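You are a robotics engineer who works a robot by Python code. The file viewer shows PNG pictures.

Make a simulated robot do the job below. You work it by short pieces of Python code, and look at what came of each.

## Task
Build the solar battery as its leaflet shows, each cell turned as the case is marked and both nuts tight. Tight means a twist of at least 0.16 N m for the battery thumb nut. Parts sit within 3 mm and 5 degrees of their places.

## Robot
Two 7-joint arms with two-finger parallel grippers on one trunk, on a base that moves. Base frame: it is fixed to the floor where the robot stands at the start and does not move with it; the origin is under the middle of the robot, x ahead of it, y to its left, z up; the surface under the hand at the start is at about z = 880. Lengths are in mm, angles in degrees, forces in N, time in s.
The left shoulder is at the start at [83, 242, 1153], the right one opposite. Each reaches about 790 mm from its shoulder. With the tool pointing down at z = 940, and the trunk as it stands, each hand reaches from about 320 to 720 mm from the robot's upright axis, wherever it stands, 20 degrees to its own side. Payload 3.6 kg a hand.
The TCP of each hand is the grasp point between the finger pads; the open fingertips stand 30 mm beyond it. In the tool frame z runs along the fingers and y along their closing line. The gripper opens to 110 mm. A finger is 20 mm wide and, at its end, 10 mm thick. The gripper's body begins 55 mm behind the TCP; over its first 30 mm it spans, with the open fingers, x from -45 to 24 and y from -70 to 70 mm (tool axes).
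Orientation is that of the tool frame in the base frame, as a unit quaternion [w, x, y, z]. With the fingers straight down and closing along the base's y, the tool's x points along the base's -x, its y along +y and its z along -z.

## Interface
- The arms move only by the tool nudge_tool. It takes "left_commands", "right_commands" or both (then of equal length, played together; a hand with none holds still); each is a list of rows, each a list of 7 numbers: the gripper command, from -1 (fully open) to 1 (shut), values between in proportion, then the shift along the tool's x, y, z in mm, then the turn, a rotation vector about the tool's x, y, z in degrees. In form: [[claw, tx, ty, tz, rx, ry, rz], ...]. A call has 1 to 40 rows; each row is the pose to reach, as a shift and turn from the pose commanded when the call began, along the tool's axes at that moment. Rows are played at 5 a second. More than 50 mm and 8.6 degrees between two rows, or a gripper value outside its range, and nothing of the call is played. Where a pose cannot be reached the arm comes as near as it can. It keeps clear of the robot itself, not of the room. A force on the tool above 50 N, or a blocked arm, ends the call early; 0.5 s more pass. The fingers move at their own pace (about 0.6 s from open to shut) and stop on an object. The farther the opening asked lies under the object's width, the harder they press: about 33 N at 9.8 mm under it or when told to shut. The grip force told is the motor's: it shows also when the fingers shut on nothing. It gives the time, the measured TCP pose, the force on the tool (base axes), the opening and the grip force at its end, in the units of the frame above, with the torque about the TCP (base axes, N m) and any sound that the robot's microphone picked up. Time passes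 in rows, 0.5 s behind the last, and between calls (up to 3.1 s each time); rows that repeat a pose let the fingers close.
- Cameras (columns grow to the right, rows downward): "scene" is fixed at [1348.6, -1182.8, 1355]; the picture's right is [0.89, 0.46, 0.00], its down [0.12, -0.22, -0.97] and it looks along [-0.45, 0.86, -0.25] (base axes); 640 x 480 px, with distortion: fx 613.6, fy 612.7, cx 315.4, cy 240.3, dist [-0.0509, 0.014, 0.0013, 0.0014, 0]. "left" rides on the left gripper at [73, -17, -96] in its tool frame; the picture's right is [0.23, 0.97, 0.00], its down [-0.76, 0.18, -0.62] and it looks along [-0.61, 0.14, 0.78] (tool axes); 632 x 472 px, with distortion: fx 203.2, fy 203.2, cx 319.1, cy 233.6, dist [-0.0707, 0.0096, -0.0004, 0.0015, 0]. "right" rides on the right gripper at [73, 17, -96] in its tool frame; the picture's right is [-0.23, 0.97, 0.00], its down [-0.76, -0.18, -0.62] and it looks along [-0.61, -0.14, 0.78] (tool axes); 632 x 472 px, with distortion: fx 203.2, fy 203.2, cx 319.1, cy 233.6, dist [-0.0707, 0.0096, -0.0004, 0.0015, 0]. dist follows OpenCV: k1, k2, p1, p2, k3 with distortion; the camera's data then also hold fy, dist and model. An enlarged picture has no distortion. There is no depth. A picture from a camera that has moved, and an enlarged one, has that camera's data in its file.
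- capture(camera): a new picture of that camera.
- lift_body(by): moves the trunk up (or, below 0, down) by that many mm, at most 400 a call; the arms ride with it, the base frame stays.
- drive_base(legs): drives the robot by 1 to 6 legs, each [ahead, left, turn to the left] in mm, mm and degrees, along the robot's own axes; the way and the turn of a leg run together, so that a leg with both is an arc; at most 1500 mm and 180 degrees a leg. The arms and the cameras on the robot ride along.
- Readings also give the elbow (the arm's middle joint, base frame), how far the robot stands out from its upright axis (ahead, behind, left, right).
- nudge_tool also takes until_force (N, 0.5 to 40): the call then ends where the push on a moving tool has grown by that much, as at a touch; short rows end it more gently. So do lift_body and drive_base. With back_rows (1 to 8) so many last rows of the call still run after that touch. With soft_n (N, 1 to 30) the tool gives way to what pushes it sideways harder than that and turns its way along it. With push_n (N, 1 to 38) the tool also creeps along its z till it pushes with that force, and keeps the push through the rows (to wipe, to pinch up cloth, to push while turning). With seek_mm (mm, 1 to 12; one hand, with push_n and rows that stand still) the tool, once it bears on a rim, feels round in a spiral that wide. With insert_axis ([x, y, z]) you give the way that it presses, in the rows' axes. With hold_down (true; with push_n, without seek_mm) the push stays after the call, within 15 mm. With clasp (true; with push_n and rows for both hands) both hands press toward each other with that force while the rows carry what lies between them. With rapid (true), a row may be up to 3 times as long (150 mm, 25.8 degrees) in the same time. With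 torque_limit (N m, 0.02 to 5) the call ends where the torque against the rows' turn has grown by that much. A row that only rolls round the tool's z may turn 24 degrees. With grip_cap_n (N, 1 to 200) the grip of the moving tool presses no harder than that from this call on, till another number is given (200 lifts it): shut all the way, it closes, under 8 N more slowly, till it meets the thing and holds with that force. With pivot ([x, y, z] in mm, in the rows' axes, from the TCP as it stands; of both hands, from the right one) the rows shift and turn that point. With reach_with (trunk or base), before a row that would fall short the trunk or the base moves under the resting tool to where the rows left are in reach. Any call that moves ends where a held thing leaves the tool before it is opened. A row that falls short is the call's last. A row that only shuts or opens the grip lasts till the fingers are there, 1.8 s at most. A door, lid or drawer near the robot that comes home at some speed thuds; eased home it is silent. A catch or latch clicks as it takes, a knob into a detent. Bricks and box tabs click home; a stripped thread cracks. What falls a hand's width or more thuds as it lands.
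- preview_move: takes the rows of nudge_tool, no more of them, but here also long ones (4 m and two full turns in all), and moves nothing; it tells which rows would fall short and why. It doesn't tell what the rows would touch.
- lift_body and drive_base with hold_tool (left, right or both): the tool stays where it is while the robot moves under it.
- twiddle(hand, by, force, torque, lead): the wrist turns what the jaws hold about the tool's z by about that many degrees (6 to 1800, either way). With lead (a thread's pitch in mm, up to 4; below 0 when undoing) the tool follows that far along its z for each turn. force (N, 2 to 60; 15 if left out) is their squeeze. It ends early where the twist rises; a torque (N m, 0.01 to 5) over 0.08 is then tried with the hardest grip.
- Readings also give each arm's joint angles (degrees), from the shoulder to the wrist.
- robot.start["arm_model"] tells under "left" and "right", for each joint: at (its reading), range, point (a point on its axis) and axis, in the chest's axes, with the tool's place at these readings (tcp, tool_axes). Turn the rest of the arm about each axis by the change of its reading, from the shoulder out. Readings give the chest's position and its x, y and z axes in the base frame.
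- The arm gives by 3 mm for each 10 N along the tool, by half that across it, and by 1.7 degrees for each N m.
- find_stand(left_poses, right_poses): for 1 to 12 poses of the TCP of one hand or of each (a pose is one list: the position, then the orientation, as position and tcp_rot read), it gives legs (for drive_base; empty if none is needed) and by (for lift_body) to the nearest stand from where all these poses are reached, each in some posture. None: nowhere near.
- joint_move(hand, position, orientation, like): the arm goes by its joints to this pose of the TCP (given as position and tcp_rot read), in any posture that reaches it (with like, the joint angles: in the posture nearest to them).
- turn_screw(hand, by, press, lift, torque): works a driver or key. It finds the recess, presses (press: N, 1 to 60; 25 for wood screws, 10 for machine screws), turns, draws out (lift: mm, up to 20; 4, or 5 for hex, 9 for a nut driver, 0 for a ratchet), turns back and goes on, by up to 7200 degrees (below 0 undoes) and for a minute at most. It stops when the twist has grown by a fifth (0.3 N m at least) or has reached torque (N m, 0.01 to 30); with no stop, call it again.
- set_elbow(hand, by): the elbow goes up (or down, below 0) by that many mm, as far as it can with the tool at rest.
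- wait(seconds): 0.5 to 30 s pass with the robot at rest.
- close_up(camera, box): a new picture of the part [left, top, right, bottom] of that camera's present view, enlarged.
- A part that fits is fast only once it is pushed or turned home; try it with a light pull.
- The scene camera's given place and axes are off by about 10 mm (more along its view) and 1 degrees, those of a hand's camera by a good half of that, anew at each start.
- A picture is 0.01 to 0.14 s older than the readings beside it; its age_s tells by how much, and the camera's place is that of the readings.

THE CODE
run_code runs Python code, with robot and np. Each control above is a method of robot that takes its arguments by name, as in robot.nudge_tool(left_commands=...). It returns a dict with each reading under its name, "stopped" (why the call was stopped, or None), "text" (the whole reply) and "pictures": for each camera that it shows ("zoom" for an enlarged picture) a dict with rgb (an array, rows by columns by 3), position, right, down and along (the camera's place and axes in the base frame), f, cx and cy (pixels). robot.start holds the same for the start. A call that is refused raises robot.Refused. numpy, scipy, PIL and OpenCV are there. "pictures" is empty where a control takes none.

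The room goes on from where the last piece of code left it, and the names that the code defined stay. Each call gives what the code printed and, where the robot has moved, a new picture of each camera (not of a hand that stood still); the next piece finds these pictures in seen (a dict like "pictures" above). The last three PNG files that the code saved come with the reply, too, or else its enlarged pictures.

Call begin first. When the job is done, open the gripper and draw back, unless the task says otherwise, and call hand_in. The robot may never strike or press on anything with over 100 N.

Request:
begin()

```text
The code runs in /workdir/runs/start0.
time_s: 0.0
left_position: [511.2, 276.8, 1191.8]
left_tcp_rot: [0.002, -0.001, 1.0, 0.0]
left_wrist_force: [-0.6, 0.5, 0.4]
left_ft_torque: [0.02, -0.01, 0.03]
left_gripper_width: 110.1
left_finger_force: 0.1
left_joint angles: [136.7, 43.5, -102.9, 83.8, 163.9, -133.2, 89.9]
left_elbow: [285.2, 434.4, 1292.9]
right_position: [378.2, -164.3, 1185.0]
right_tcp_rot: [-0.001, -0.001, 1.0, 0.0]
right_wrist_force: [0.2, -0.3, 1.0]
right_ft_torque: [0.0, 0.03, -0.03]
right_gripper_width: 109.9
right_finger_force: 0.0
right_joint angles: [132.8, 41.7, -84.4, 113.8, -103.3, 130.8, -150.0]
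right_elbow: [292.2, -429.4, 1291.8]
trunk travel left (down, up): [-269.0, 494.0]
robot x, y, heading: [0.2, -1.2, 0.1]
stands out: [562.0, 270.0, 508.0, 491.0]
chest position: [65.0, -0.2, 1155.2]
chest axes: [[0.9842, 0.0, -0.1768], [0.0, 1.0, 0.0], [0.1768, 0.0, 0.9842]]
at 0 s; pictures: scene, right, left
```

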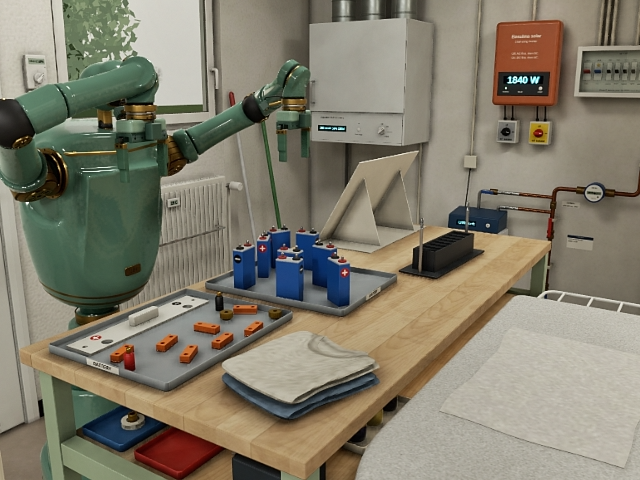

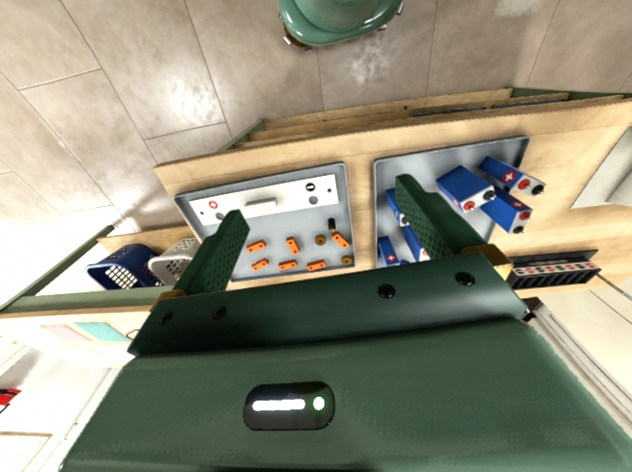

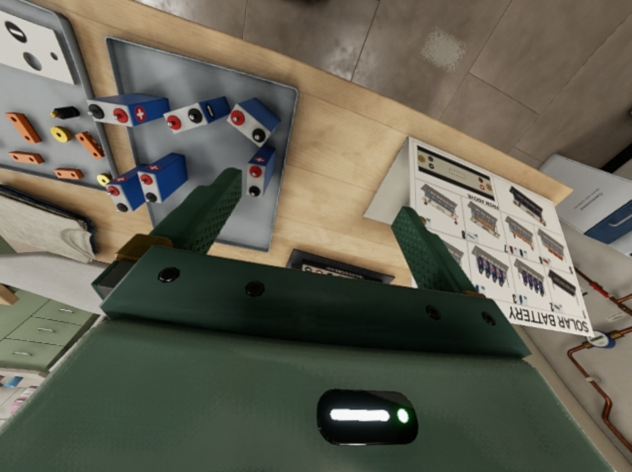

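```python
import numpy as np, cv2
from PIL import Image
print(robot.start.keys())
print(robot.start['arm_model'])
for c,p in robot.start['pictures'].items():
    print(c,{k:v for k,v in p.items() if k!='rgb'})
r=robot.close_up(camera='left',box=[400,130,600,340]); Image.fromarray(r['pictures']['zoom']['rgb']).rotate(180).save('a.png')
print(r['pictures']['zoom']['rgb'].shape)
r=robot.close_up(camera='scene',box=[30,260,310,410]); Image.fromarray(r['pictures']['zoom']['rgb']).save('b.png')
r=robot.close_up(camera='scene',box=[200,180,520,330]); Image.fromarray(r['pictures']['zoom']['rgb']).save('c.png')
```

```text
dict_keys(['stopped', 'text', 'time_s', 'left_position', 'left_tcp_rot', 'left_wrist_force', 'left_ft_torque', 'left_gripper_width', 'left_finger_force', 'left_joint angles', 'left_elbow', 'right_position', 'right_tcp_rot', 'right_wrist_force', 'right_ft_torque', 'right_gripper_width', 'right_finger_force', 'right_joint angles', 'right_elbow', 'trunk travel left (down, up)', 'robot x, y, heading', 'stands out', 'chest position', 'chest axes', 'pictures', 'arm_model'])
{'left': {'at': [136.68, 43.5, -102.88, 83.85, 163.86, -133.16, 89.87], 'range': [[-66.0, 170.0], [-23.0, 147.0], [-147.0, 147.0], [2.0, 144.0], [-164.0, 164.0], [-164.0, 164.0], [-172.0, 172.0]], 'point': [[19.3, 173.6, 0.2], [19.3, 241.7, 0.2], [65.9, 306.1, 49.6], [192.6, 435.8, 174.7], [267.0, 400.0, 224.9], [398.7, 276.8, 301.4], [408.6, 276.8, 247.3]], 'axis': [[0.0, -1.0, 0.0], [-0.7279, 0.0, 0.6857], [-0.4973, -0.6884, -0.528], [0.6044, 0.1617, -0.7801], [-0.6721, 0.6292, -0.3903], [-0.9419, -0.0027, 0.336], [-0.1802, 0.0001, 0.9836]], 'slides': [False, False, False, False, False, False, False], 'tcp': [432.9, 276.8, 114.5], 'tool_axes': [[-0.9836, -0.0009, -0.1802], [-0.0009, 1.0, -0.0003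], [0.1802, -0.0001, -0.9836]]}, 'right': {'at': [132.78, 41.74, -84.45, 113.75, -103.32, 130.77, -150.01], 'range': [[-66.0, 170.0], [-23.0, 147.0], [-147.0, 147.0], [2.0, 144.0], [-164.0, 164.0], [-164.0, 164.0], [-172.0, 172.0]], 'point': [[19.3, -173.7, 0.2], [19.3, -241.7, 0.2], [70.6, -304.1, 47.6], [202.4, -427.8, 173.6], [237.0, -349.5, 218.4], [269.2, -163.8, 271.8], [278.9, -163.8, 217.7]], 'axis': [[0.0, -1.0, 0.0], [0.6796, 0.0, -0.7336], [0.5474, -0.6657, 0.5071], [-0.7237, -0.0723, 0.6863], [0.1642, 0.9479, 0.2729], [-0.3383, 0.7499, -0.5685], [0.1762, 0.0002, -0.9844]], 'slides': [False, False, False, False, False, False, False], 'tcp': [302.7, -163.8, 84.8], 'tool_axes': [[-0.9844, -0.0005, -0.1762], [-0.0006, 1.0, 0.0001], [0.1762, 0.0002, -0.9844]]}}
scene {'position': array([ 1348.6, -1182.8,  1355. ]), 'right': array([0.8859, 0.4639, 0.    ]), 'down': array([ 0.1161, -0.2218, -0.9681]), 'along': array([-0.4491,  0.8577, -0.2504]), 'f': 613.6, 'cx': 315.4, 'cy': 240.3, 'fy': 612.7, 'dist': array([-0.0509,  0.014 ,  0.0013,  0.0014,  0.    ]), 'model': 'radial', 'age_s': 0.03}
right {'position': array([ 304.9, -148. , 1281.9]), 'right': array([ 2.268e-01,  9.740e-01, -3.000e-04]), 'down': array([ 0.7617, -0.1772,  0.6233]), 'along': array([ 0.607 , -0.1416, -0.782 ]), 'f': 203.2, 'cx': 319.1, 'cy': 233.6, 'fy': 203.2, 'dist': array([-0.0707,  0.0096, -0.0004,  0.0015,  0.    ]), 'model': 'radial', 'age_s': 0.033}
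left {'position': array([ 437.6,  259.6, 1287.4]), 'right': array([-2.287e-01,  9.735e-01, -5.000e-04]), 'down': array([0.7589, 0.1786, 0.6263]), 'along': array([ 0.6098,  0.1429, -0.7796]), 'f': 203.2, 'cx': 319.1, 'cy': 233.6, 'fy': 203.2, 'dist': array([-0.0707,  0.0096, -0.0004,  0.0015,  0.    ]), 'model': 'radial', 'age_s': 0.014}
(472, 632, 3)
at 0 s; pictures: a.png, b.png, c.png
```

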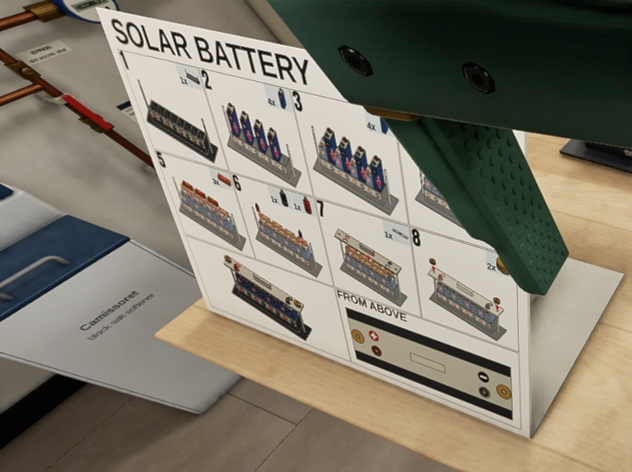

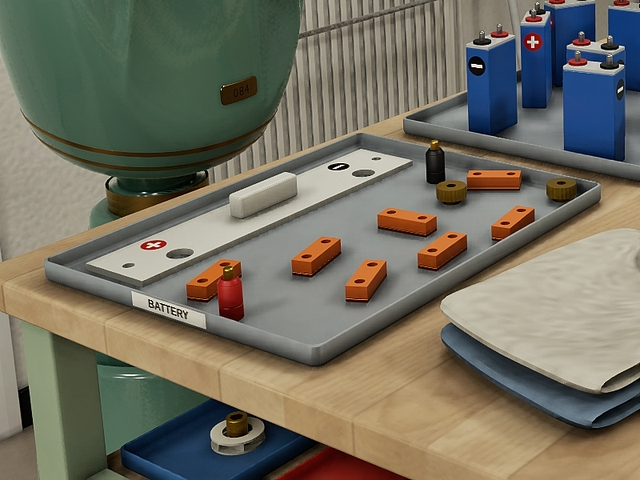

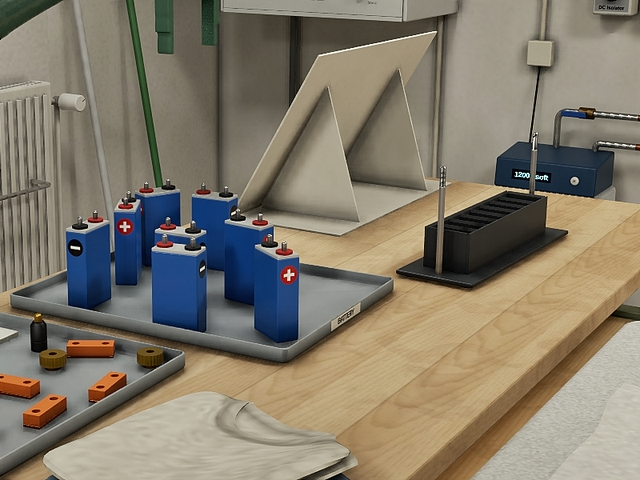

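```python
from scipy.spatial.transform import Rotation as Rot
import json
def q2R(q): return Rot.from_quat([q[1],q[2],q[3],q[0]]).as_matrix()
def R2q(R):
    q=Rot.from_matrix(R).as_quat(); return [float(q[3]),float(q[0]),float(q[1]),float(q[2])]
def camM(p): return np.array([p['right'],p['down'],p['along']]).T
def ray(p,u,v):
    K=np.array([[p['f'],0,p['cx']],[0,p.get('fy',p['f']),p['cy']],[0,0,1.]])
    if p.get('dist') is not None:
        xy=cv2.undistortPointsIter(np.array([[[u,v]]],float),K,np.array(p['dist'],float),None,None,(3,100,1e-9))[0,0]
    else: xy=[(u-p['cx'])/p['f'],(v-p['cy'])/p.get('fy',p['f'])]
    d=camM(p)@np.array([xy[0],xy[1],1.]); return np.array(p['position'],float),d/np.linalg.norm(d)
def onz(p,u,v,z):
    o,d=ray(p,u,v); return o+d*(z-o[2])/d[2]
def proj(p,P):
    P=np.atleast_2d(np.array(P,float)); c=(P-np.array(p['position']))@camM(p)
    K=np.array([[p['f'],0,p['cx']],[0,p.get('fy',p['f']),p['cy']],[0,0,1.]])
    d=np.array(p['dist'],float) if p.get('dist') is not None else np.zeros(5)
    return cv2.projectPoints(c,np.zeros(3),np.zeros(3),K,d)[0][:,0]
def tri(rays):
    A=np.zeros((3,3));b=np.zeros(3)
    for o,d in rays:
        M=np.eye(3)-np.outer(d,d);A+=M;b+=M@o
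    P=np.linalg.solve(A,b)
    return P,[float(np.linalg.norm(np.cross(P-o,d))) for o,d in rays]
np.set_printoptions(precision=1,suppress=True,linewidth=150)
S=robot.start['pictures']
for n,(u,v) in dict(leafBL=(410,137),leafBR=(540,200),trayA=(107,38),trayB=(298,88),trayC=(268,252),case1=(292,251),case2=(394,277)).items():
    print(n,onz(S['left'],u,v,880))
for n,(u,v) in dict(t1=(175,197),t2=(345,163),t3=(355,268),t4=(374,160),t5=(528,138),edge=(153,167)).items():
    print(n,onz(S['right'],u,v,885))
for n,(u,v) in dict(caseA=(399,272),caseB=(436,279),caseC=(484,253),leafA=(318,240),leafB=(370,253),leafC=(420,229),tabA=(20,351),tabB=(305,465),tabC=(551,243)).items():
    print(n,onz(S['scene'],u,v,882))
print(r['text']); print({k:v for k,v in r['pictures']['zoom'].items() if k!='rgb'})
```

```text
leafBL [487.7 448.3 880. ]
leafBR [531.4 833.  880. ]
trayA [451.9 -78.2 880. ]
trayB [460.6 228.3 880. ]
trayC [853.1 210.4 880. ]
case1 [833.6 275.4 880. ]
case2 [873.  603.8 880. ]
t1 [ 435.9 -514.1  885. ]
t2 [ 451.3 -129.9  885. ]
t3 [ 760.8 -147.5  885. ]
t4 [457.8 -73.5 885. ]
t5 [474.6 225.5 885. ]
edge [ 362.9 -516.   885. ]
caseA [841.2 248.8 882. ]
caseB [942.6 236.5 882. ]
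caseC [994.2 532.9 882. ]
leafA [505.6 444.4 882. ]
leafB [705.2 381.4 882. ]
leafC [738.  731.6 882. ]
tabA [ 396.1 -529.3  882. ]
tabB [1020.3 -584.7  882. ]
tabC [1150.6  742.4  882. ]
1.99 times; it has an f, cx and cy of its own
{'position': array([ 1348.6, -1182.8,  1355. ]), 'right': array([0.9, 0.5, 0. ]), 'down': array([ 0.1, -0.2, -1. ]), 'along': array([-0.4,  0.9, -0.3]), 'f': 1221.8, 'cx': 230.5, 'cy': 210.6, 'age_s': 0.03}
at 0 s; pictures: none, as the robot has not moved
```

```python
ST={k:v for k,v in robot.start.items()}
GR={'left':-1.0,'right':-1.0}
def upd(r):
    for k,v in r.items():
        if k not in('pictures',): ST[k]=v
    return r
def pose(h): return np.array(ST[h+'_position'],float), q2R(ST[h+'_tcp_rot'])
R0=np.diag([-1.,1,-1])
def Rz(a): return Rot.from_euler('z',a,degrees=True).as_matrix()
def Ry(a): return Rot.from_euler('y',a,degrees=True).as_matrix()
def Rx(a): return Rot.from_euler('x',a,degrees=True).as_matrix()
def RT(yaw=0,pitch=0,roll=0): return Rz(yaw)@Ry(-pitch)@Rx(roll)@R0
def g_of(w): return float(np.clip(1-2*w/110.,-1,1))
def rows_to(h,wps,g=None,step=40,astep=7.5,hold=0):
    p0,Rr=pose(h); g=GR[h] if g is None else g
    rows=[];pp,RR=p0,Rr
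    for (p,R) in wps:
        p=np.array(p,float); R=RR if R is None else R
        rv=Rot.from_matrix(RR.T@R).as_rotvec()
        n=int(max(1,np.ceil(np.linalg.norm(p-pp)/step),np.ceil(np.degrees(np.linalg.norm(rv))/astep)))
        for i in range(1,n+1):
            t=i/n; pi=pp+(p-pp)*t; Ri=RR@Rot.from_rotvec(rv*t).as_matrix()
            rows.append([g]+[float(x) for x in Rr.T@(pi-p0)]+[float(x) for x in np.degrees(Rot.from_matrix(Rr.T@Ri).as_rotvec())])
        pp,RR=p,R
    rows+= [rows[-1]]*hold
    return rows
def brief(h,r=None):
    p,R=pose(h)
    e=Rot.from_matrix(R@R0.T).as_euler('ZYX',degrees=True)
    print(h,'t',ST['time_s'],'pos',p,'ypr',np.array([e[0],-e[1],e[2]]),'F',ST[h+'_wrist_force'],'T',ST[h+'_ft_torque'],'w',ST[h+'_gripper_width'],'gf',ST[h+'_finger_force'],'| stopped:',(r or {}).get('stopped'))
def path(h,wps,g=None,step=40,astep=7.5,hold=0,quiet=False,**kw):
    rows=rows_to(h,wps,g,step,astep,hold)
    if g is not None: GR[h]=g
    r=upd(robot.nudge_tool(**{h+'_commands':rows},**kw))
    if not quiet: brief(h,r)
    return r
def move(h,p,R=None,**kw): return path(h,[(p,R)],**kw)
def prev(h,wps):
    r=robot.preview_move(**{h+'_commands':rows_to(h,wps)}); print(r['text']); return r
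def zoom(cam,box,name=None,rot=0):
    z=robot.close_up(camera=cam,box=[int(b) for b in box])['pictures']['zoom']
    if name: Image.fromarray(z['rgb']).rotate(rot,expand=True).save(name)
    return z
prev('left',[([420,600,1190],RT(0,45))])
```

```text
every row is in reach
at 0 s; pictures: scene
```

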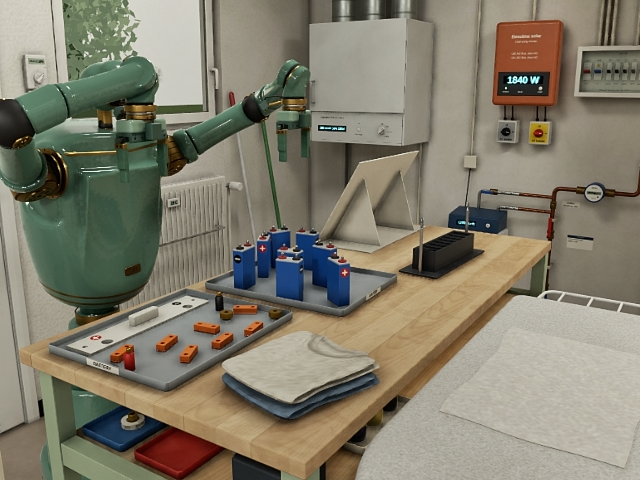

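```python
r=move('left',[440,600,1190],RT(0,35))
```

```text
left t 2.3 pos [ 438.5  602.4 1189. ] ypr [-0.2 34.9 -0.2] F [-0.5, 0.1, -0.3] T [0.04, -0.02, -0.02] w 110.1 gf 0.1 | stopped: None
at 2 s; pictures: scene, left
```

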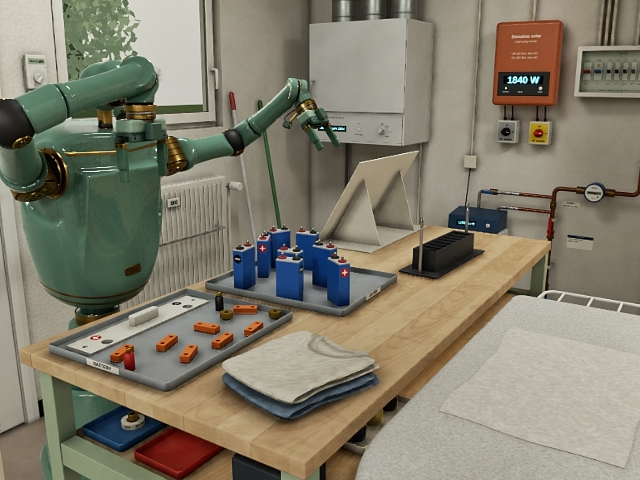

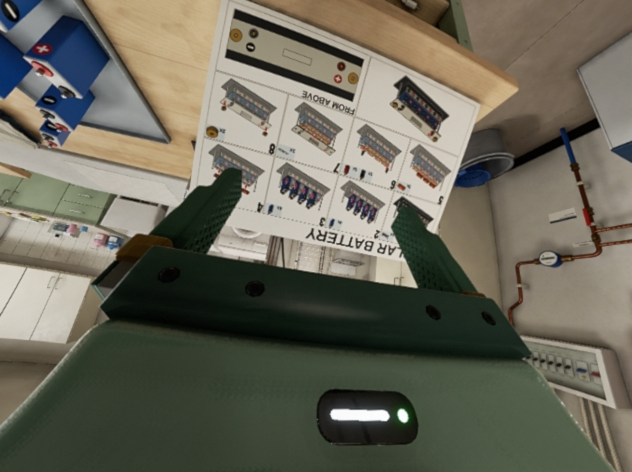

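```python
r=move('left',[470,600,1200],RT(-8,50))
p=r['pictures']['left'] if 'left' in r['pictures'] else None
print(r['pictures'].keys())
```

```text
left t 4.1 pos [ 471.4  598.8 1203.2] ypr [-8.  50.   0.1] F [0.3, -0.7, 0.9] T [0.01, -0.04, 0.01] w 110.1 gf 0.1 | stopped: None
dict_keys([])
at 4 s; pictures: scene, left
```

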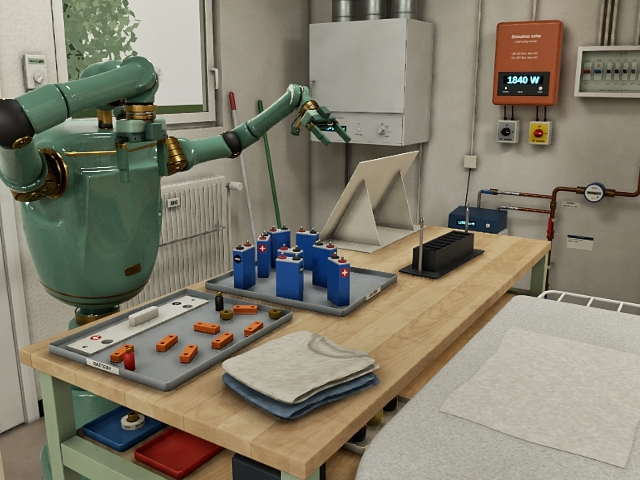

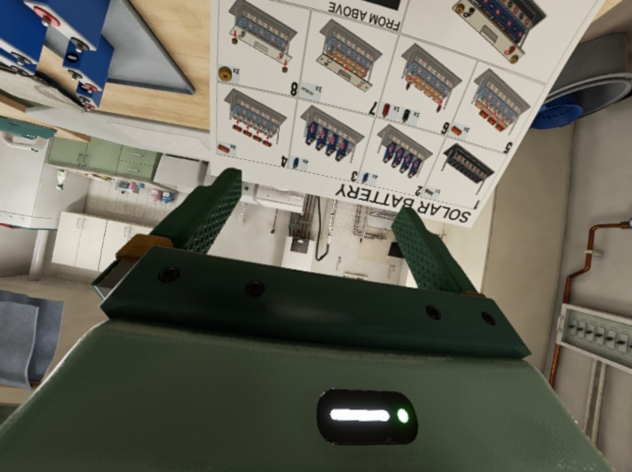

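```python
def zs(cam,cx,cy,w,name=None,rot=0):
    h=w*472/632
    return zoom(cam,[cx-w/2,cy-h/2,cx+w/2,cy+h/2],name,rot)
def sheet(zs_,name,rot=180,cols=2):
    ims=[np.array(Image.fromarray(z['rgb']).rotate(rot)) for z in zs_]
    while len(ims)%cols: ims.append(ims[0]*0)
    Image.fromarray(np.vstack([np.hstack(ims[i:i+cols]) for i in range(0,len(ims),cols)])).save(name)
A=[zs('left',*c,105) for c in [(465,165),(400,155),(330,135),(255,120)]]
B=[zs('left',*c,115) for c in [(495,105),(425,80),(345,58),(258,45)]]
sheet(A,'a.png');sheet(B,'b.png')
```

```text
at 4 s; pictures: a.png, b.png
```

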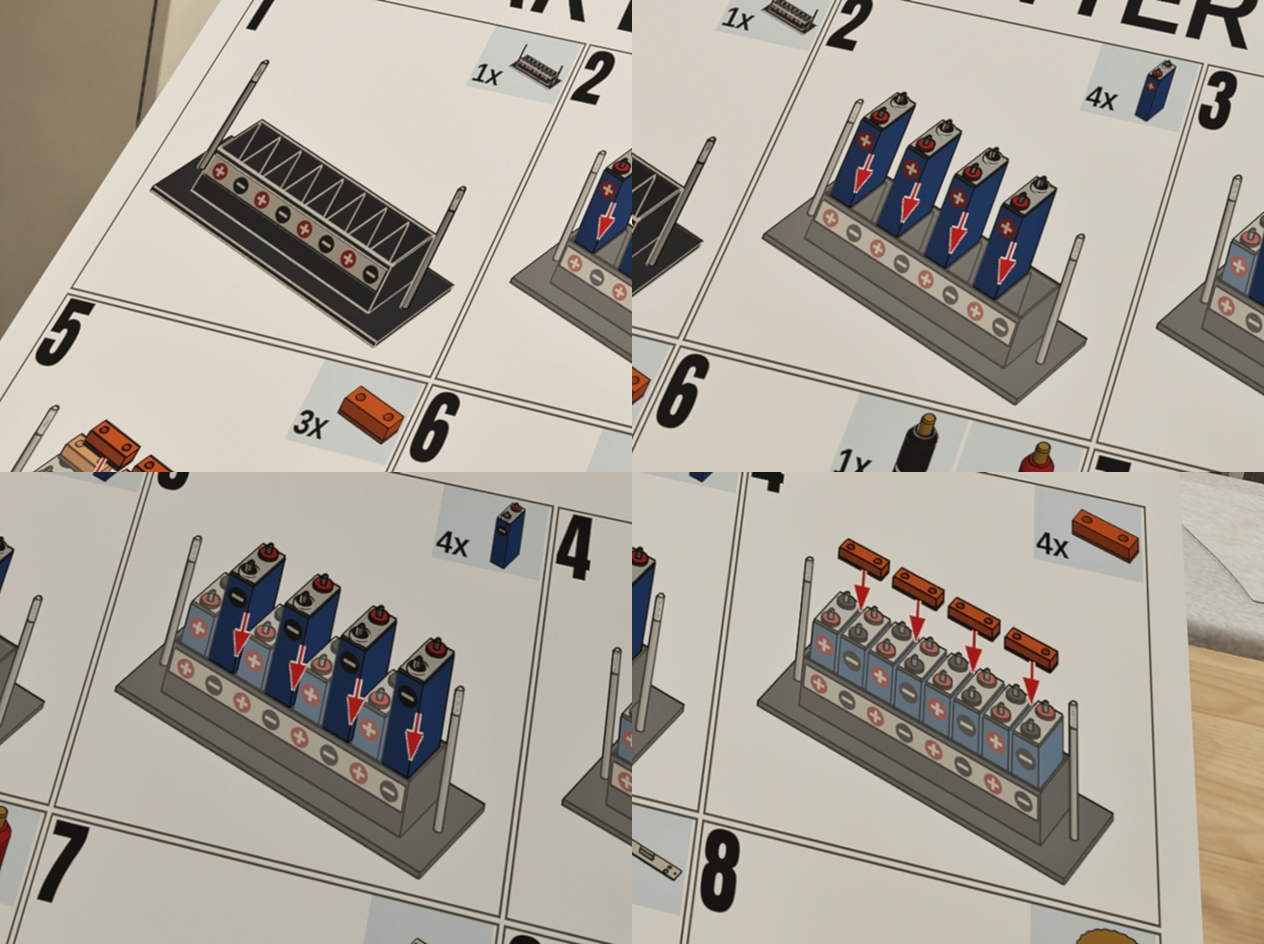

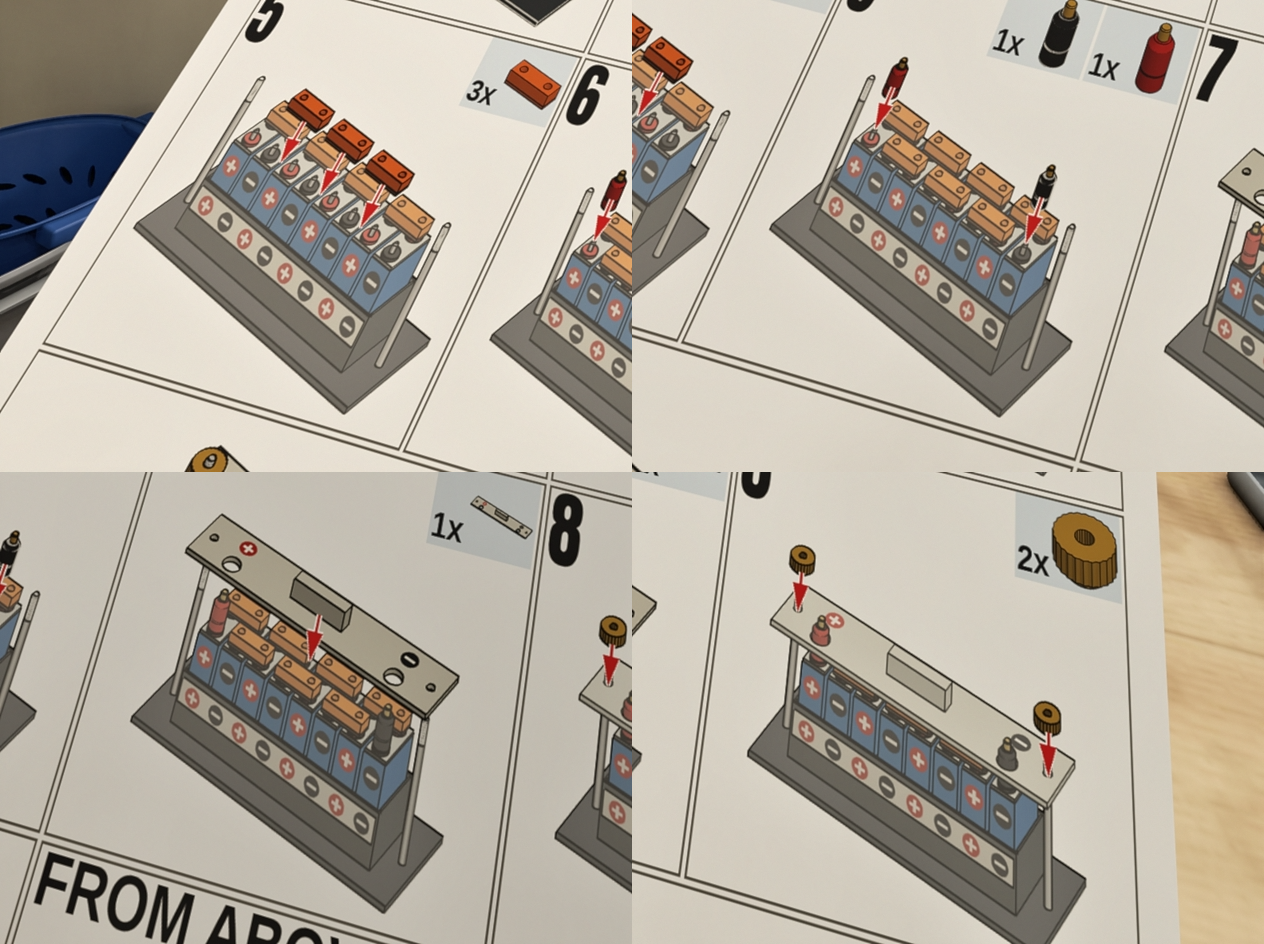

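```python
r=move('left',[440,600,1170],RT(-8,28))
z=robot.capture(camera='left')['pictures']['left']
Image.fromarray(z['rgb']).save('c.png')
```

```text
left t 5.2 pos [ 439.5  598.1 1168.4] ypr [-8.1 28.   0.4] F [-0.5, -0.5, -0.1] T [0.0, 0.02, -0.03] w 110.1 gf 0.2 | stopped: None
at 5 s; pictures: scene, left, c.png
```

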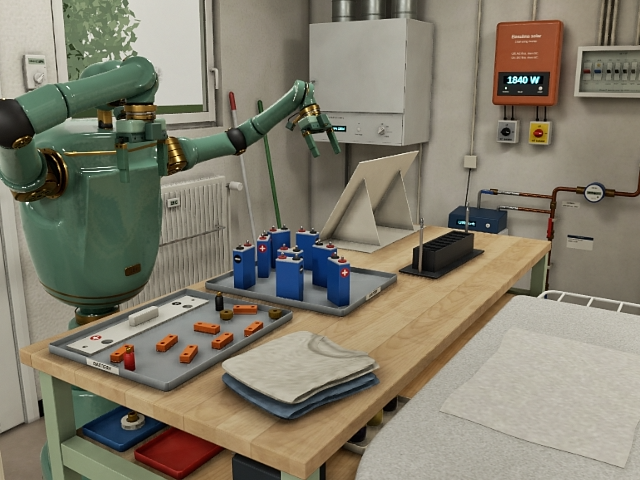

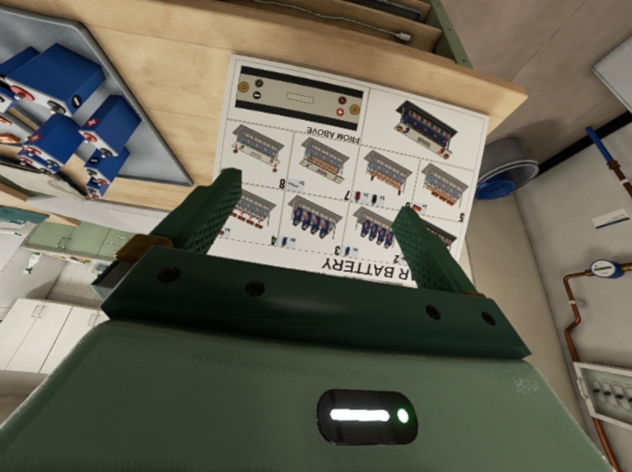

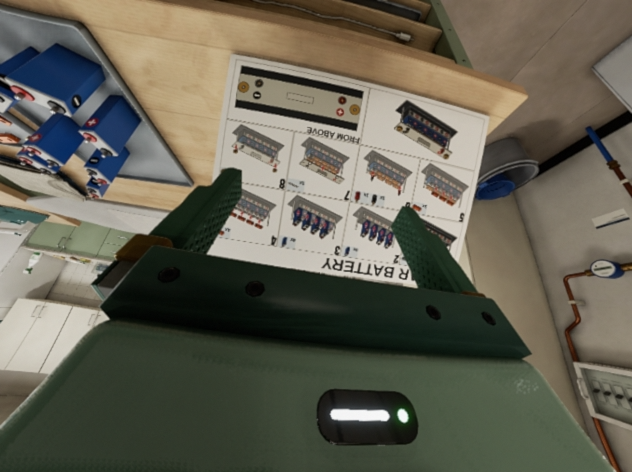

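```python
sheet([zs('left',425,125,105),zs('left',300,98,150)],'a.png')
q=R2q(RT(0,0))
for pts in ([[900,250,1000],[940,540,1000],[900,250,1150],[940,540,1150]],[[900,400,1000],[600,100,950]]):
    r=robot.find_stand(left_poses=[p+q for p in pts]); print(r['text'])
    r=robot.find_stand(right_poses=[p+q for p in pts]); print(r['text'])
print(ST['text'])
```

```text
legs: [[225.0, 375.0, 0.0], [0.0, 0.0, -60.0]]
by: 100.0
legs: [[225.0, 450.0, 0.0], [0.0, 0.0, 60.0]]
by: 0.0
legs: [[225.0, 225.0, 0.0], [0.0, 0.0, -30.0]]
by: 0.0
legs: [[225.0, 525.0, 0.0], [0.0, 0.0, 30.0]]
by: 0.0
time_s: 5.2
left_position: [439.5, 598.1, 1168.4]
left_tcp_rot: [0.242, 0.068, 0.968, -0.014]
left_wrist_force: [-0.5, -0.5, -0.1]
left_ft_torque: [0.0, 0.02, -0.03]
left_gripper_width: 110.1
left_finger_force: 0.2
left_joint angles: [127.0, 88.0, -82.1, 82.4, 133.4, -119.9, 28.4]
left_elbow: [116.0, 555.2, 1173.4]
right_position: [378.1, -164.6, 1185.1]
right_tcp_rot: [-0.001, -0.001, 1.0, 0.0]
right_wrist_force: [0.5, -0.4, 0.0]
right_ft_torque: [-0.01, 0.01, -0.03]
right_gripper_width: 109.9
right_finger_force: 0.1
right_joint angles: [132.8, 41.8, -84.5, 113.7, -103.3, 130.8, -150.1]
right_elbow: [292.2, -429.4, 1291.8]
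left joints allow a turn about the tool's z of: [200.0, -140.0]
trunk travel left (down, up): [-269.0, 494.0]
robot x, y, heading: [0.2, -1.2, 0.1]
stands out: [470.0, 270.0, 673.0, 492.0]
chest position: [64.9, -0.1, 1155.2]
chest axes: [[0.9843, 0.0, -0.1767], [0.0, 1.0, -0.0001], [0.1767, 0.0001, 0.9843]]
at 5 s; pictures: scene, a.png
```

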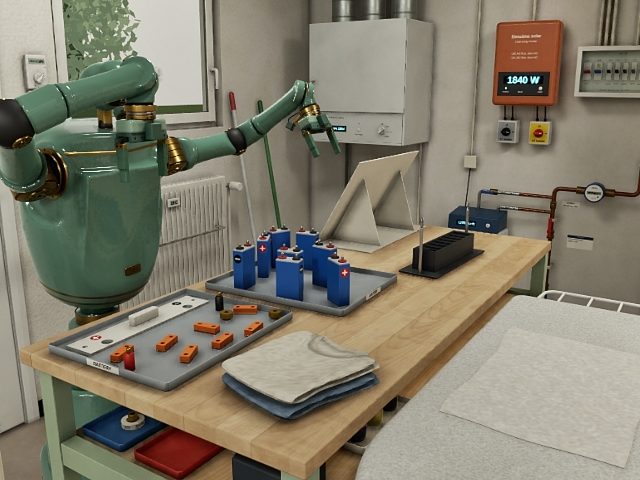

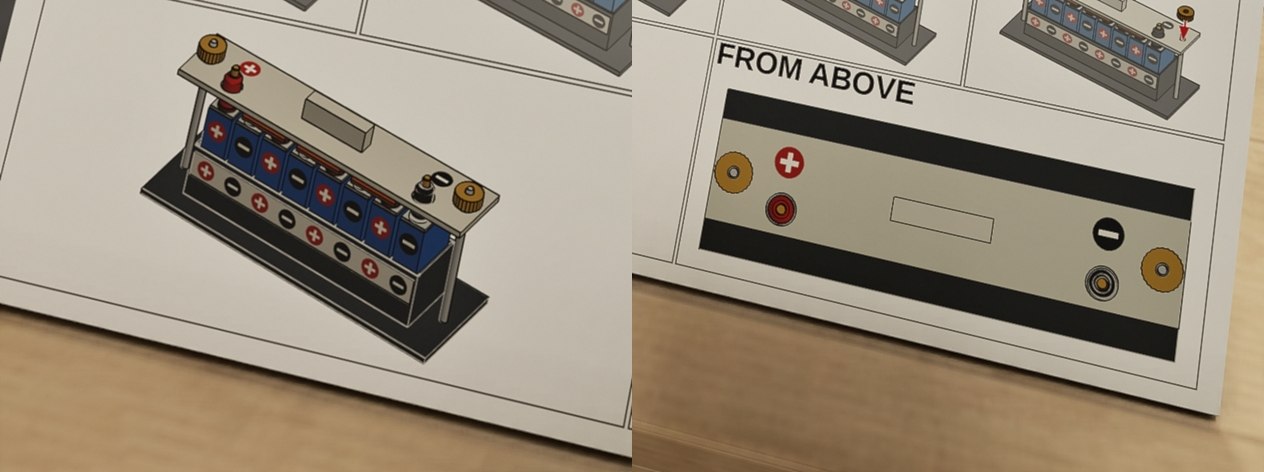

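```python
r=move('left',[400,250,1190],RT(0,0))
z=zoom('right',[220,0,440,165],'a.png')
for zz in (0,100,200,300): print(zz,onz(S['right'],325,47,zz),onz(S['right'],285,42,zz),onz(S['right'],402,12,zz))
for u,v in [(153,167),(250,146),(400,122),(600,98)]: print(onz(S['right'],u,v,880))
zoom('scene',[0,180,320,480],'b.png');
```

```text
left t 7.5 pos [ 405.7  290.7 1187.6] ypr [-0.5  3.3 -0.1] F [0.0, 1.1, 0.0] T [-0.02, 0.0, 0.02] w 110.1 gf 0.0 | stopped: None
0 [186.5 -93.1   0. ] [ 122.7 -274.9    0. ] [135.5 274.2   0. ]
100 [195.8 -97.3 100. ] [ 136.9 -265.   100. ] [148.7 241.2 100. ]
200 [ 205.  -101.6  200. ] [ 151.1 -255.1  200. ] [161.9 208.3 200. ]
300 [ 214.2 -105.9  300. ] [ 165.3 -245.2  300. ] [175.1 175.4 300. ]
[ 363.6 -520.7  880. ]
[ 378.1 -301.2  880. ]
[400.  -21.2 880. ]
[428.3 338.6 880. ]
at 7 s; pictures: scene, left, a.png, b.png
```

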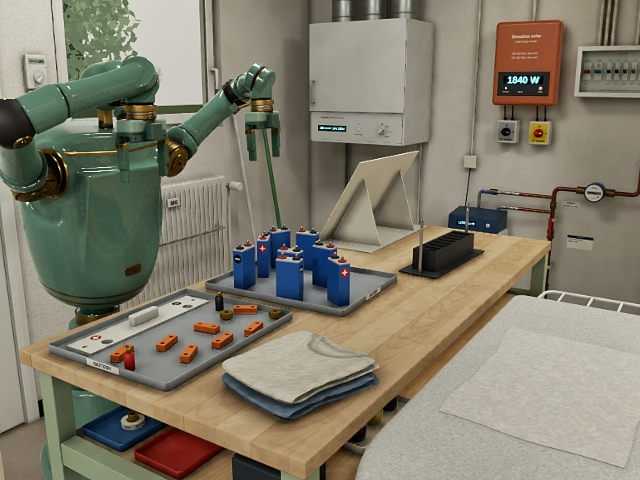

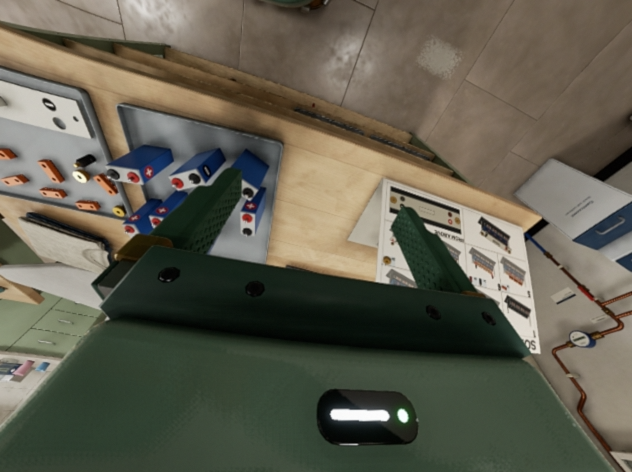

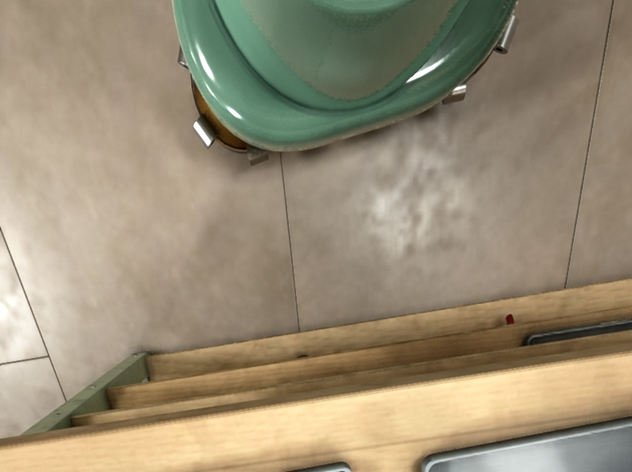

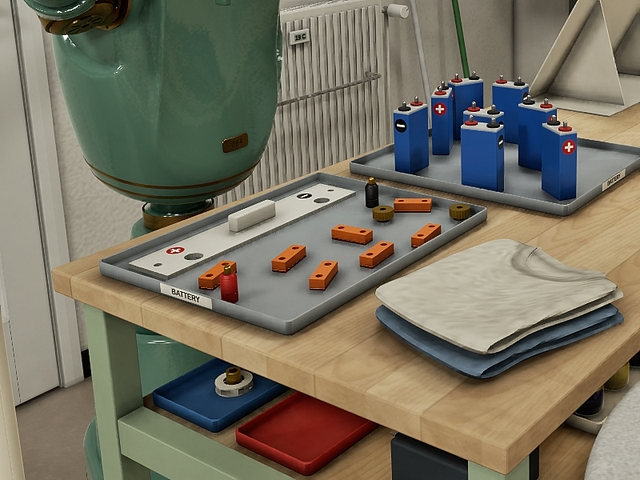

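```python
print(ST['text']); r=upd(robot.wait(seconds=0.5)); print(r['text'])
```

```text
time_s: 7.5
left_position: [405.7, 290.7, 1187.6]
left_tcp_rot: [0.029, 0.004, 1.0, -0.001]
left_wrist_force: [0.0, 1.1, 0.0]
left_ft_torque: [-0.02, 0.0, 0.02]
left_gripper_width: 110.1
left_finger_force: 0.0
left_joint angles: [168.7, 52.9, -132.2, 111.6, 163.9, -112.2, 81.4]
left_elbow: [174.2, 475.4, 1336.2]
left hand out of reach, approached as far as the arm can: row 9 (row 9: joint 1, 5 at its end (1 is at the shoulder); short by 39.0 mm and 4.0 degrees)
right_position: [378.4, -162.4, 1185.5]
right_tcp_rot: [-0.001, -0.001, 1.0, 0.0]
right_wrist_force: [-0.7, 0.3, 0.5]
right_ft_torque: [-0.02, 0.04, 0.02]
right_gripper_width: 109.9
right_finger_force: 0.1
right_joint angles: [132.8, 41.8, -84.5, 113.7, -103.3, 130.8, -150.1]
right_elbow: [292.2, -429.4, 1291.8]
left joints allow a turn about the tool's z of: [260.0, -90.0]
trunk travel left (down, up): [-269.0, 494.0]
robot x, y, heading: [0.2, -1.1, 0.1]
stands out: [447.0, 270.0, 556.0, 491.0]
chest position: [64.8, 0.9, 1156.3]
chest axes: [[0.9842, 0.0002, -0.1773], [-0.0003, 1.0, -0.0007], [0.1773, 0.0008, 0.9842]]
time_s: 8.0
left_position: [405.7, 289.3, 1187.2]
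left_tcp_rot: [0.029, 0.004, 1.0, -0.003]
left_wrist_force: [-0.2, -0.1, -0.2]
left_mean force: [-0.21, 0.32, 0.02]
left_ft_torque: [-0.04, -0.01, 0.01]
left_gripper_width: 110.1
left_finger_force: 0.1
left_joint angles: [168.7, 53.0, -132.1, 111.6, 163.9, -112.2, 81.3]
left_elbow: [178.6, 477.4, 1335.2]
right_position: [378.2, -164.3, 1185.9]
right_tcp_rot: [-0.001, -0.001, 1.0, 0.0]
right_wrist_force: [-0.3, 0.3, 0.4]
right_mean force: [0.2, 0.46, 0.18]
right_ft_torque: [0.01, 0.01, 0.01]
right_gripper_width: 109.9
right_finger_force: 0.1
right_joint angles: [132.8, 41.8, -84.5, 113.7, -103.3, 130.8, -150.1]
right_elbow: [292.2, -429.4, 1291.8]
trunk travel left (down, up): [-269.0, 494.0]
robot x, y, heading: [0.2, -1.2, 0.1]
stands out: [447.0, 270.0, 556.0, 492.0]
chest position: [63.9, 0.6, 1157.2]
chest axes: [[0.9842, 0.0, -0.1769], [0.0, 1.0, -0.0001], [0.1769, 0.0001, 0.9842]]
at 8 s; pictures: scene
```

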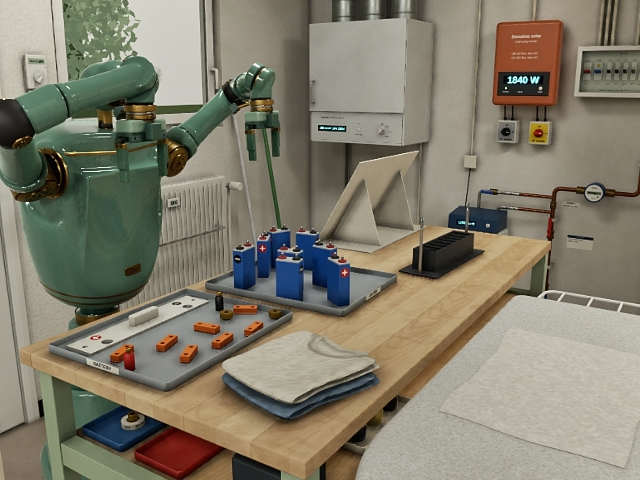

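```python
def brief(h,r=None):
    p,R=pose(h)
    e=Rot.from_matrix(R@R0.T).as_euler('ZYX',degrees=True)
    print(h,'t',ST['time_s'],'pos',p,'ypr',np.array([e[0],-e[1],e[2]]),'F',ST[h+'_wrist_force'],'T',ST[h+'_ft_torque'],'w',ST[h+'_gripper_width'],'gf',ST[h+'_finger_force'],'| stopped:',(r or {}).get('stopped'))
    if r:
        skip=('time_s','left_position','right_position','left_tcp','right_tcp','left_wrist','right_wrist','left_ft','right_ft','left_gripper','right_gripper','left_finger','right_finger','left_joint','right_joint','left_elbow','right_elbow','trunk travel','robot x','stands out','chest ','left joints allow','right joints allow', ('left' if h=='right' else 'right')+'_mean')
        for l in r['text'].split('\n'):
            if not l.startswith(skip): print('   >',l)
def body(): print({k:ST[k] for k in('robot x, y, heading','stands out','chest position','chest axes','trunk travel left (down, up)')})
r=upd(robot.lift_body(by=-70)); body(); brief('left',r); brief('right')
r=upd(robot.lift_body(by=170)); body(); brief('left',r); brief('right')
```

```text
{'robot x, y, heading': [0.1, -1.2, 0.1], 'stands out': [481.0, 270.0, 557.0, 498.0], 'chest position': [90.0, -1.1, 1085.6], 'chest axes': [[0.9676, 0.0, -0.2525], [0.0, 1.0, 0.0], [0.2525, 0.0, 0.9676]], 'trunk travel left (down, up)': [-199.0, 564.0]}
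left t 9.4 pos [ 428.7  289.3 1095.4] ypr [-0.6  0.  -0.2] F [0.2, -0.1, -0.6] T [0.01, 0.01, -0.03] w 110.1 gf 0.1 | stopped: None
   > the left hand was carried 24.0 mm aside
right t 9.4 pos [ 377.3 -163.5 1115.7] ypr [-0.   0.1  0.1] F [-0.3, 0.9, 0.6] T [-0.01, -0.02, 0.05] w 109.9 gf 0.0 | stopped: None
{'robot x, y, heading': [0.3, -1.2, 0.1], 'stands out': [482.0, 270.0, 540.0, 483.0], 'chest position': [35.1, 0.8, 1254.7], 'chest axes': [[0.9956, 0.0, -0.0938], [0.0, 1.0, 0.0], [0.0938, 0.0, 0.9956]], 'trunk travel left (down, up)': [-369.0, 394.0]}
left t 12.1 pos [ 431.   289.3 1262.7] ypr [-0.3 -0.2 -0.2] F [0.5, -0.7, -0.2] T [-0.01, 0.0, -0.01] w 110.1 gf 0.1 | stopped: None
right t 12.1 pos [ 377.3 -163.4 1285. ] ypr [ 0.  -0.   0.2] F [0.7, 0.4, -0.3] T [0.0, -0.01, 0.0] w 109.9 gf 0.1 | stopped: None
at 12 s; pictures: scene, right, left
```

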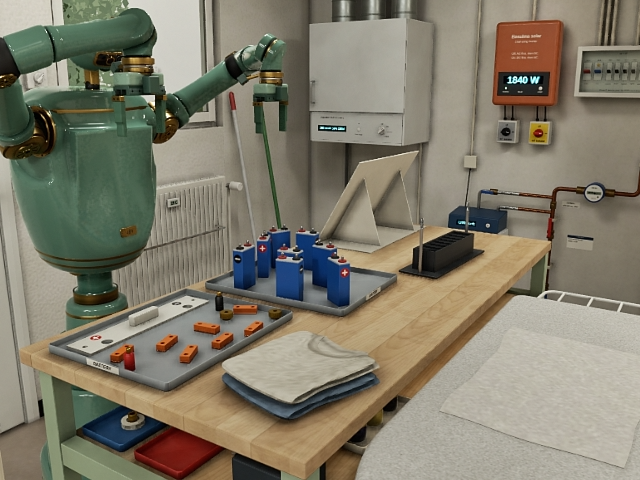

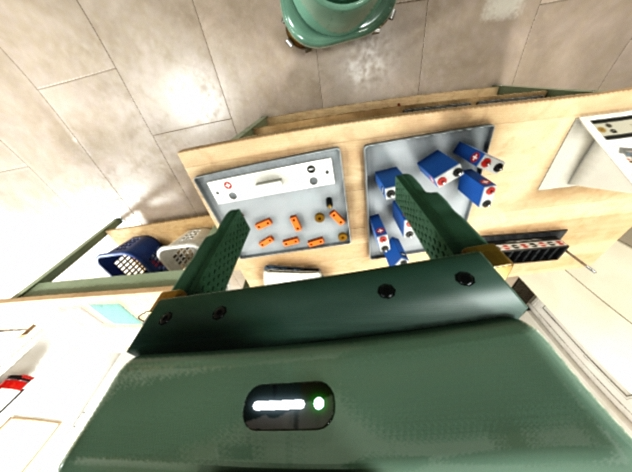

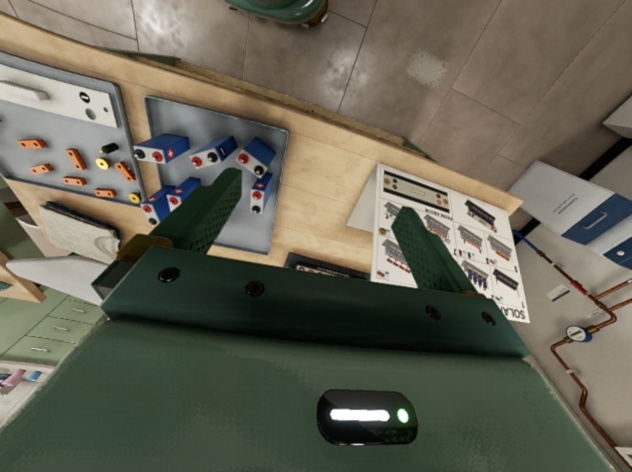

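```python
AM=robot.start['arm_model']
def fk_chest(h,q):
    m=AM[h]; T=np.eye(4); pts=[]; axs=[]
    for i in range(7):
        a=np.array(m['axis'][i]);a=a/np.linalg.norm(a); p=np.array(m['point'][i])
        pts.append(T[:3,:3]@p+T[:3,3]); axs.append(T[:3,:3]@a)
        R=Rot.from_rotvec(a*np.radians(q[i]-m['at'][i])).as_matrix()
        Ti=np.eye(4);Ti[:3,:3]=R;Ti[:3,3]=p-R@p; T=T@Ti
    return T[:3,:3]@np.array(m['tcp'])+T[:3,3], T[:3,:3]@np.array(m['tool_axes']).T, np.array(pts), np.array(axs)
def chest(): return np.array(ST['chest position']),np.array(ST['chest axes']).T
def fk(h,q,ch=None):
    c,C=ch or chest(); p,R,pts,axs=fk_chest(h,q); return c+C@p,C@R,c+pts@C.T,axs@C.T
for h in('left','right'):
    p,R,pts,_=fk(h,ST[h+'_joint angles']); print(p,ST[h+'_position'],ST[h+'_elbow']); print(pts); print(np.round(R,2))
P=seen['right']
print([onz(P,u,v,880) for u,v in [(179,151),(300,128),(450,110),(600,94)]])
for zz in(100,200,300): print(zz,[onz(P,u,v,zz) for u,v in [(270,117),(400,97),(498,87)]])
for zz in(100,200,300): print(zz,[onz(S['right'],u,v,zz) for u,v in [(270,120),(400,102),(512,88)]])
print(tri([ray(P,270,117),ray(S['right'],269,120)]), tri([ray(P,498,87),ray(S['right'],512,88)]))
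```

```text
[ 430.3  290.1 1262.8] [431.0, 289.3, 1262.7] [198.7, 461.5, 1419.6]
[[  54.3  174.4 1253.1]
 [  54.3  242.5 1253.1]
 [  91.1  313.4 1301.9]
 [ 200.8  463.3 1420.2]
 [ 285.   421.  1441.3]
 [ 430.9  290.7 1452.8]
 [ 430.7  290.5 1397.8]]
[[-1.  0. -0.]
 [ 0.  1. -0.]
 [ 0. -0. -1.]]
[ 377.8 -163.2 1284.3] [377.3, -163.4, 1285.0] [262.0, -419.5, 1411.8]
[[  54.3 -172.9 1253.1]
 [  54.3 -240.9 1253.1]
 [ 111.8 -301.3 1295.9]
 [ 261.6 -419.6 1405.9]
 [ 313.7 -345.1 1438.5]
 [ 377.9 -163.5 1474.3]
 [ 377.9 -163.4 1419.3]]
[[-1. -0. -0.]
 [-0.  1.  0.]
 [ 0.  0. -1.]]
[array([ 363. , -514.5,  880. ]), array([ 388.2, -210.4,  880. ]), array([421.9, 121.4, 880. ]), array([451.8, 456.3, 880. ])]
100 [array([ 419.5, -455.5,  100. ]), array([482.4, 261.4, 100. ]), array([533.8, 793.7, 100. ])]
200 [array([ 410.7, -431.5,  200. ]), array([468.6, 229.4, 200. ]), array([516.1, 720.1, 200. ])]
300 [array([ 401.8, -407.6,  300. ]), array([454.9, 197.4, 300. ]), array([498.3, 646.5, 300. ])]
100 [array([ 422.4, -440.6,  100. ]), array([489.6, 225.8, 100. ]), array([532. , 789.9, 100. ])]
200 [array([ 412.4, -415.9,  200. ]), array([473.9, 194.2, 200. ]), array([512.8, 710.6, 200. ])]
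300 [array([ 402.5, -391.1,  300. ]), array([458.3, 162.6, 300. ]), array([493.5, 631.2, 300. ])]
(array([ 458.5, -551.4, -309.7]), [3.6992582052174723, 3.699258205217485]) (array([545.7, 844.5,  31.1]), [0.45361236373009584, 0.45361236373001645])
at 12 s; pictures: none, as the robot has not moved
```

```python
Z1=zs('right',545,245,130,'a.png')
Z2=zoom('scene',[380,170,500,290],'b.png')
Z3=zoom('scene',[300,130,460,270],'c.png')
L4=seen['left']; R4=seen['right']; SC=seen['scene']
```

```text
at 12 s; pictures: a.png, b.png, c.png
```

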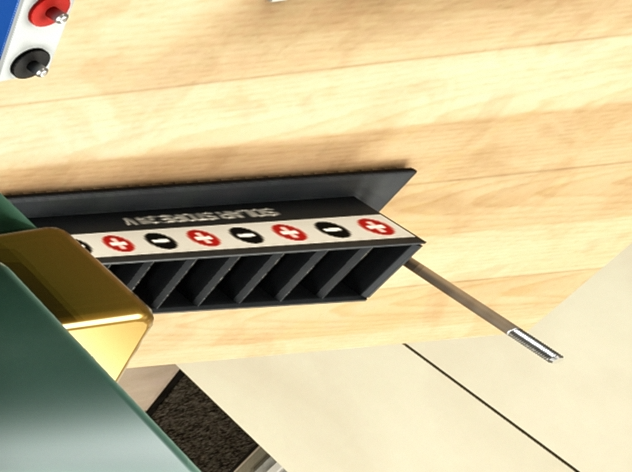

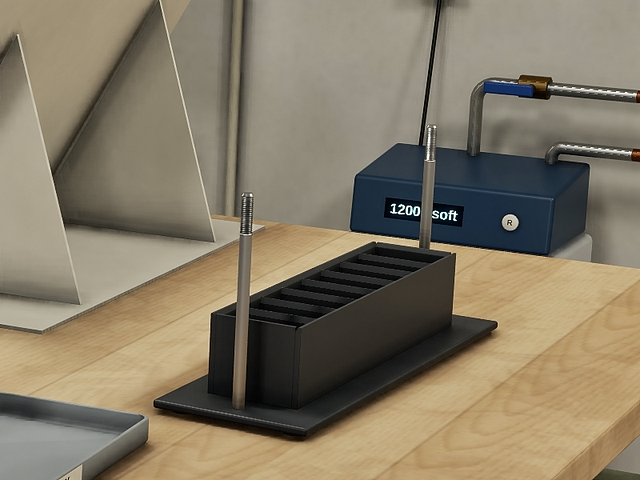

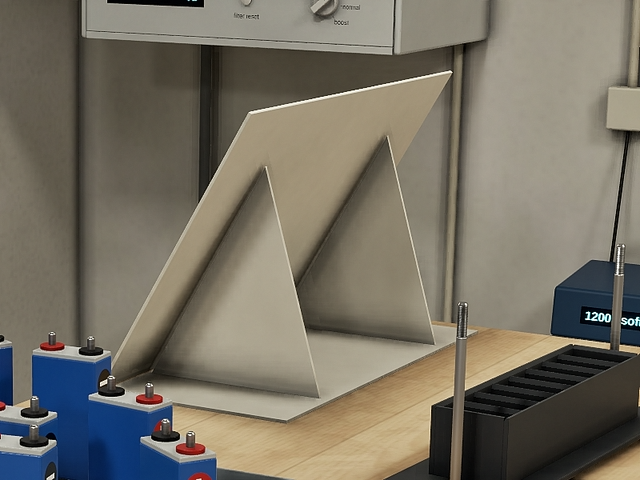

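```python
print('far rod top',tri([ray(Z1,560,358),ray(Z2,432,126)]))
print('plate far-front', onz(Z1,414,170,886))
print('box far front top',tri([ray(Z1,424,243),ray(Z2,375,243)]))
print('box far back top',tri([ray(Z1,368,298),ray(Z2,455,254)]))
print('leaf top far',tri([ray(Z3,450,72),ray(L4,529,322)]), tri([ray(Z3,450,72),ray(S['left'],592,332)]))
for n,(u,v) in dict(nf=(154,403),nb=(306,431),fb=(497,323),rod=(238,406)).items(): print(n,onz(Z2,u,v,886))
print(onz(Z3,249,113,1125),onz(Z3,450,72,1125))
print(onz(L4,288,252,886))
```

```text
far rod top (array([ 928.6,  582. , 1019.4]), [1.6466067096951442, 1.646606709695435])
plate far-front [865.7 584.9 886. ]
box far front top (array([896.2, 564.6, 931.1]), [1.4401729192802795, 1.4401729192799237])
box far back top (array([957. , 557.1, 931.1]), [1.1278961568772665, 1.1278961568772732])
leaf top far (array([ 680.9,  859.8, 1131.2]), [5.649288451067008, 5.649288451067098]) (array([ 677.8,  866.1, 1128.8]), [3.8246214229725073, 3.824621422971913])
nf [841.2 246.  886. ]
nb [944.9 234.7 886. ]
fb [992.9 543.2 886. ]
rod [891.1 264.9 886. ]
[ 627.4  473.7 1125. ] [ 676.8  866.3 1125. ]
[817.6 271.9 886. ]
at 12 s; pictures: none, as the robot has not moved
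```

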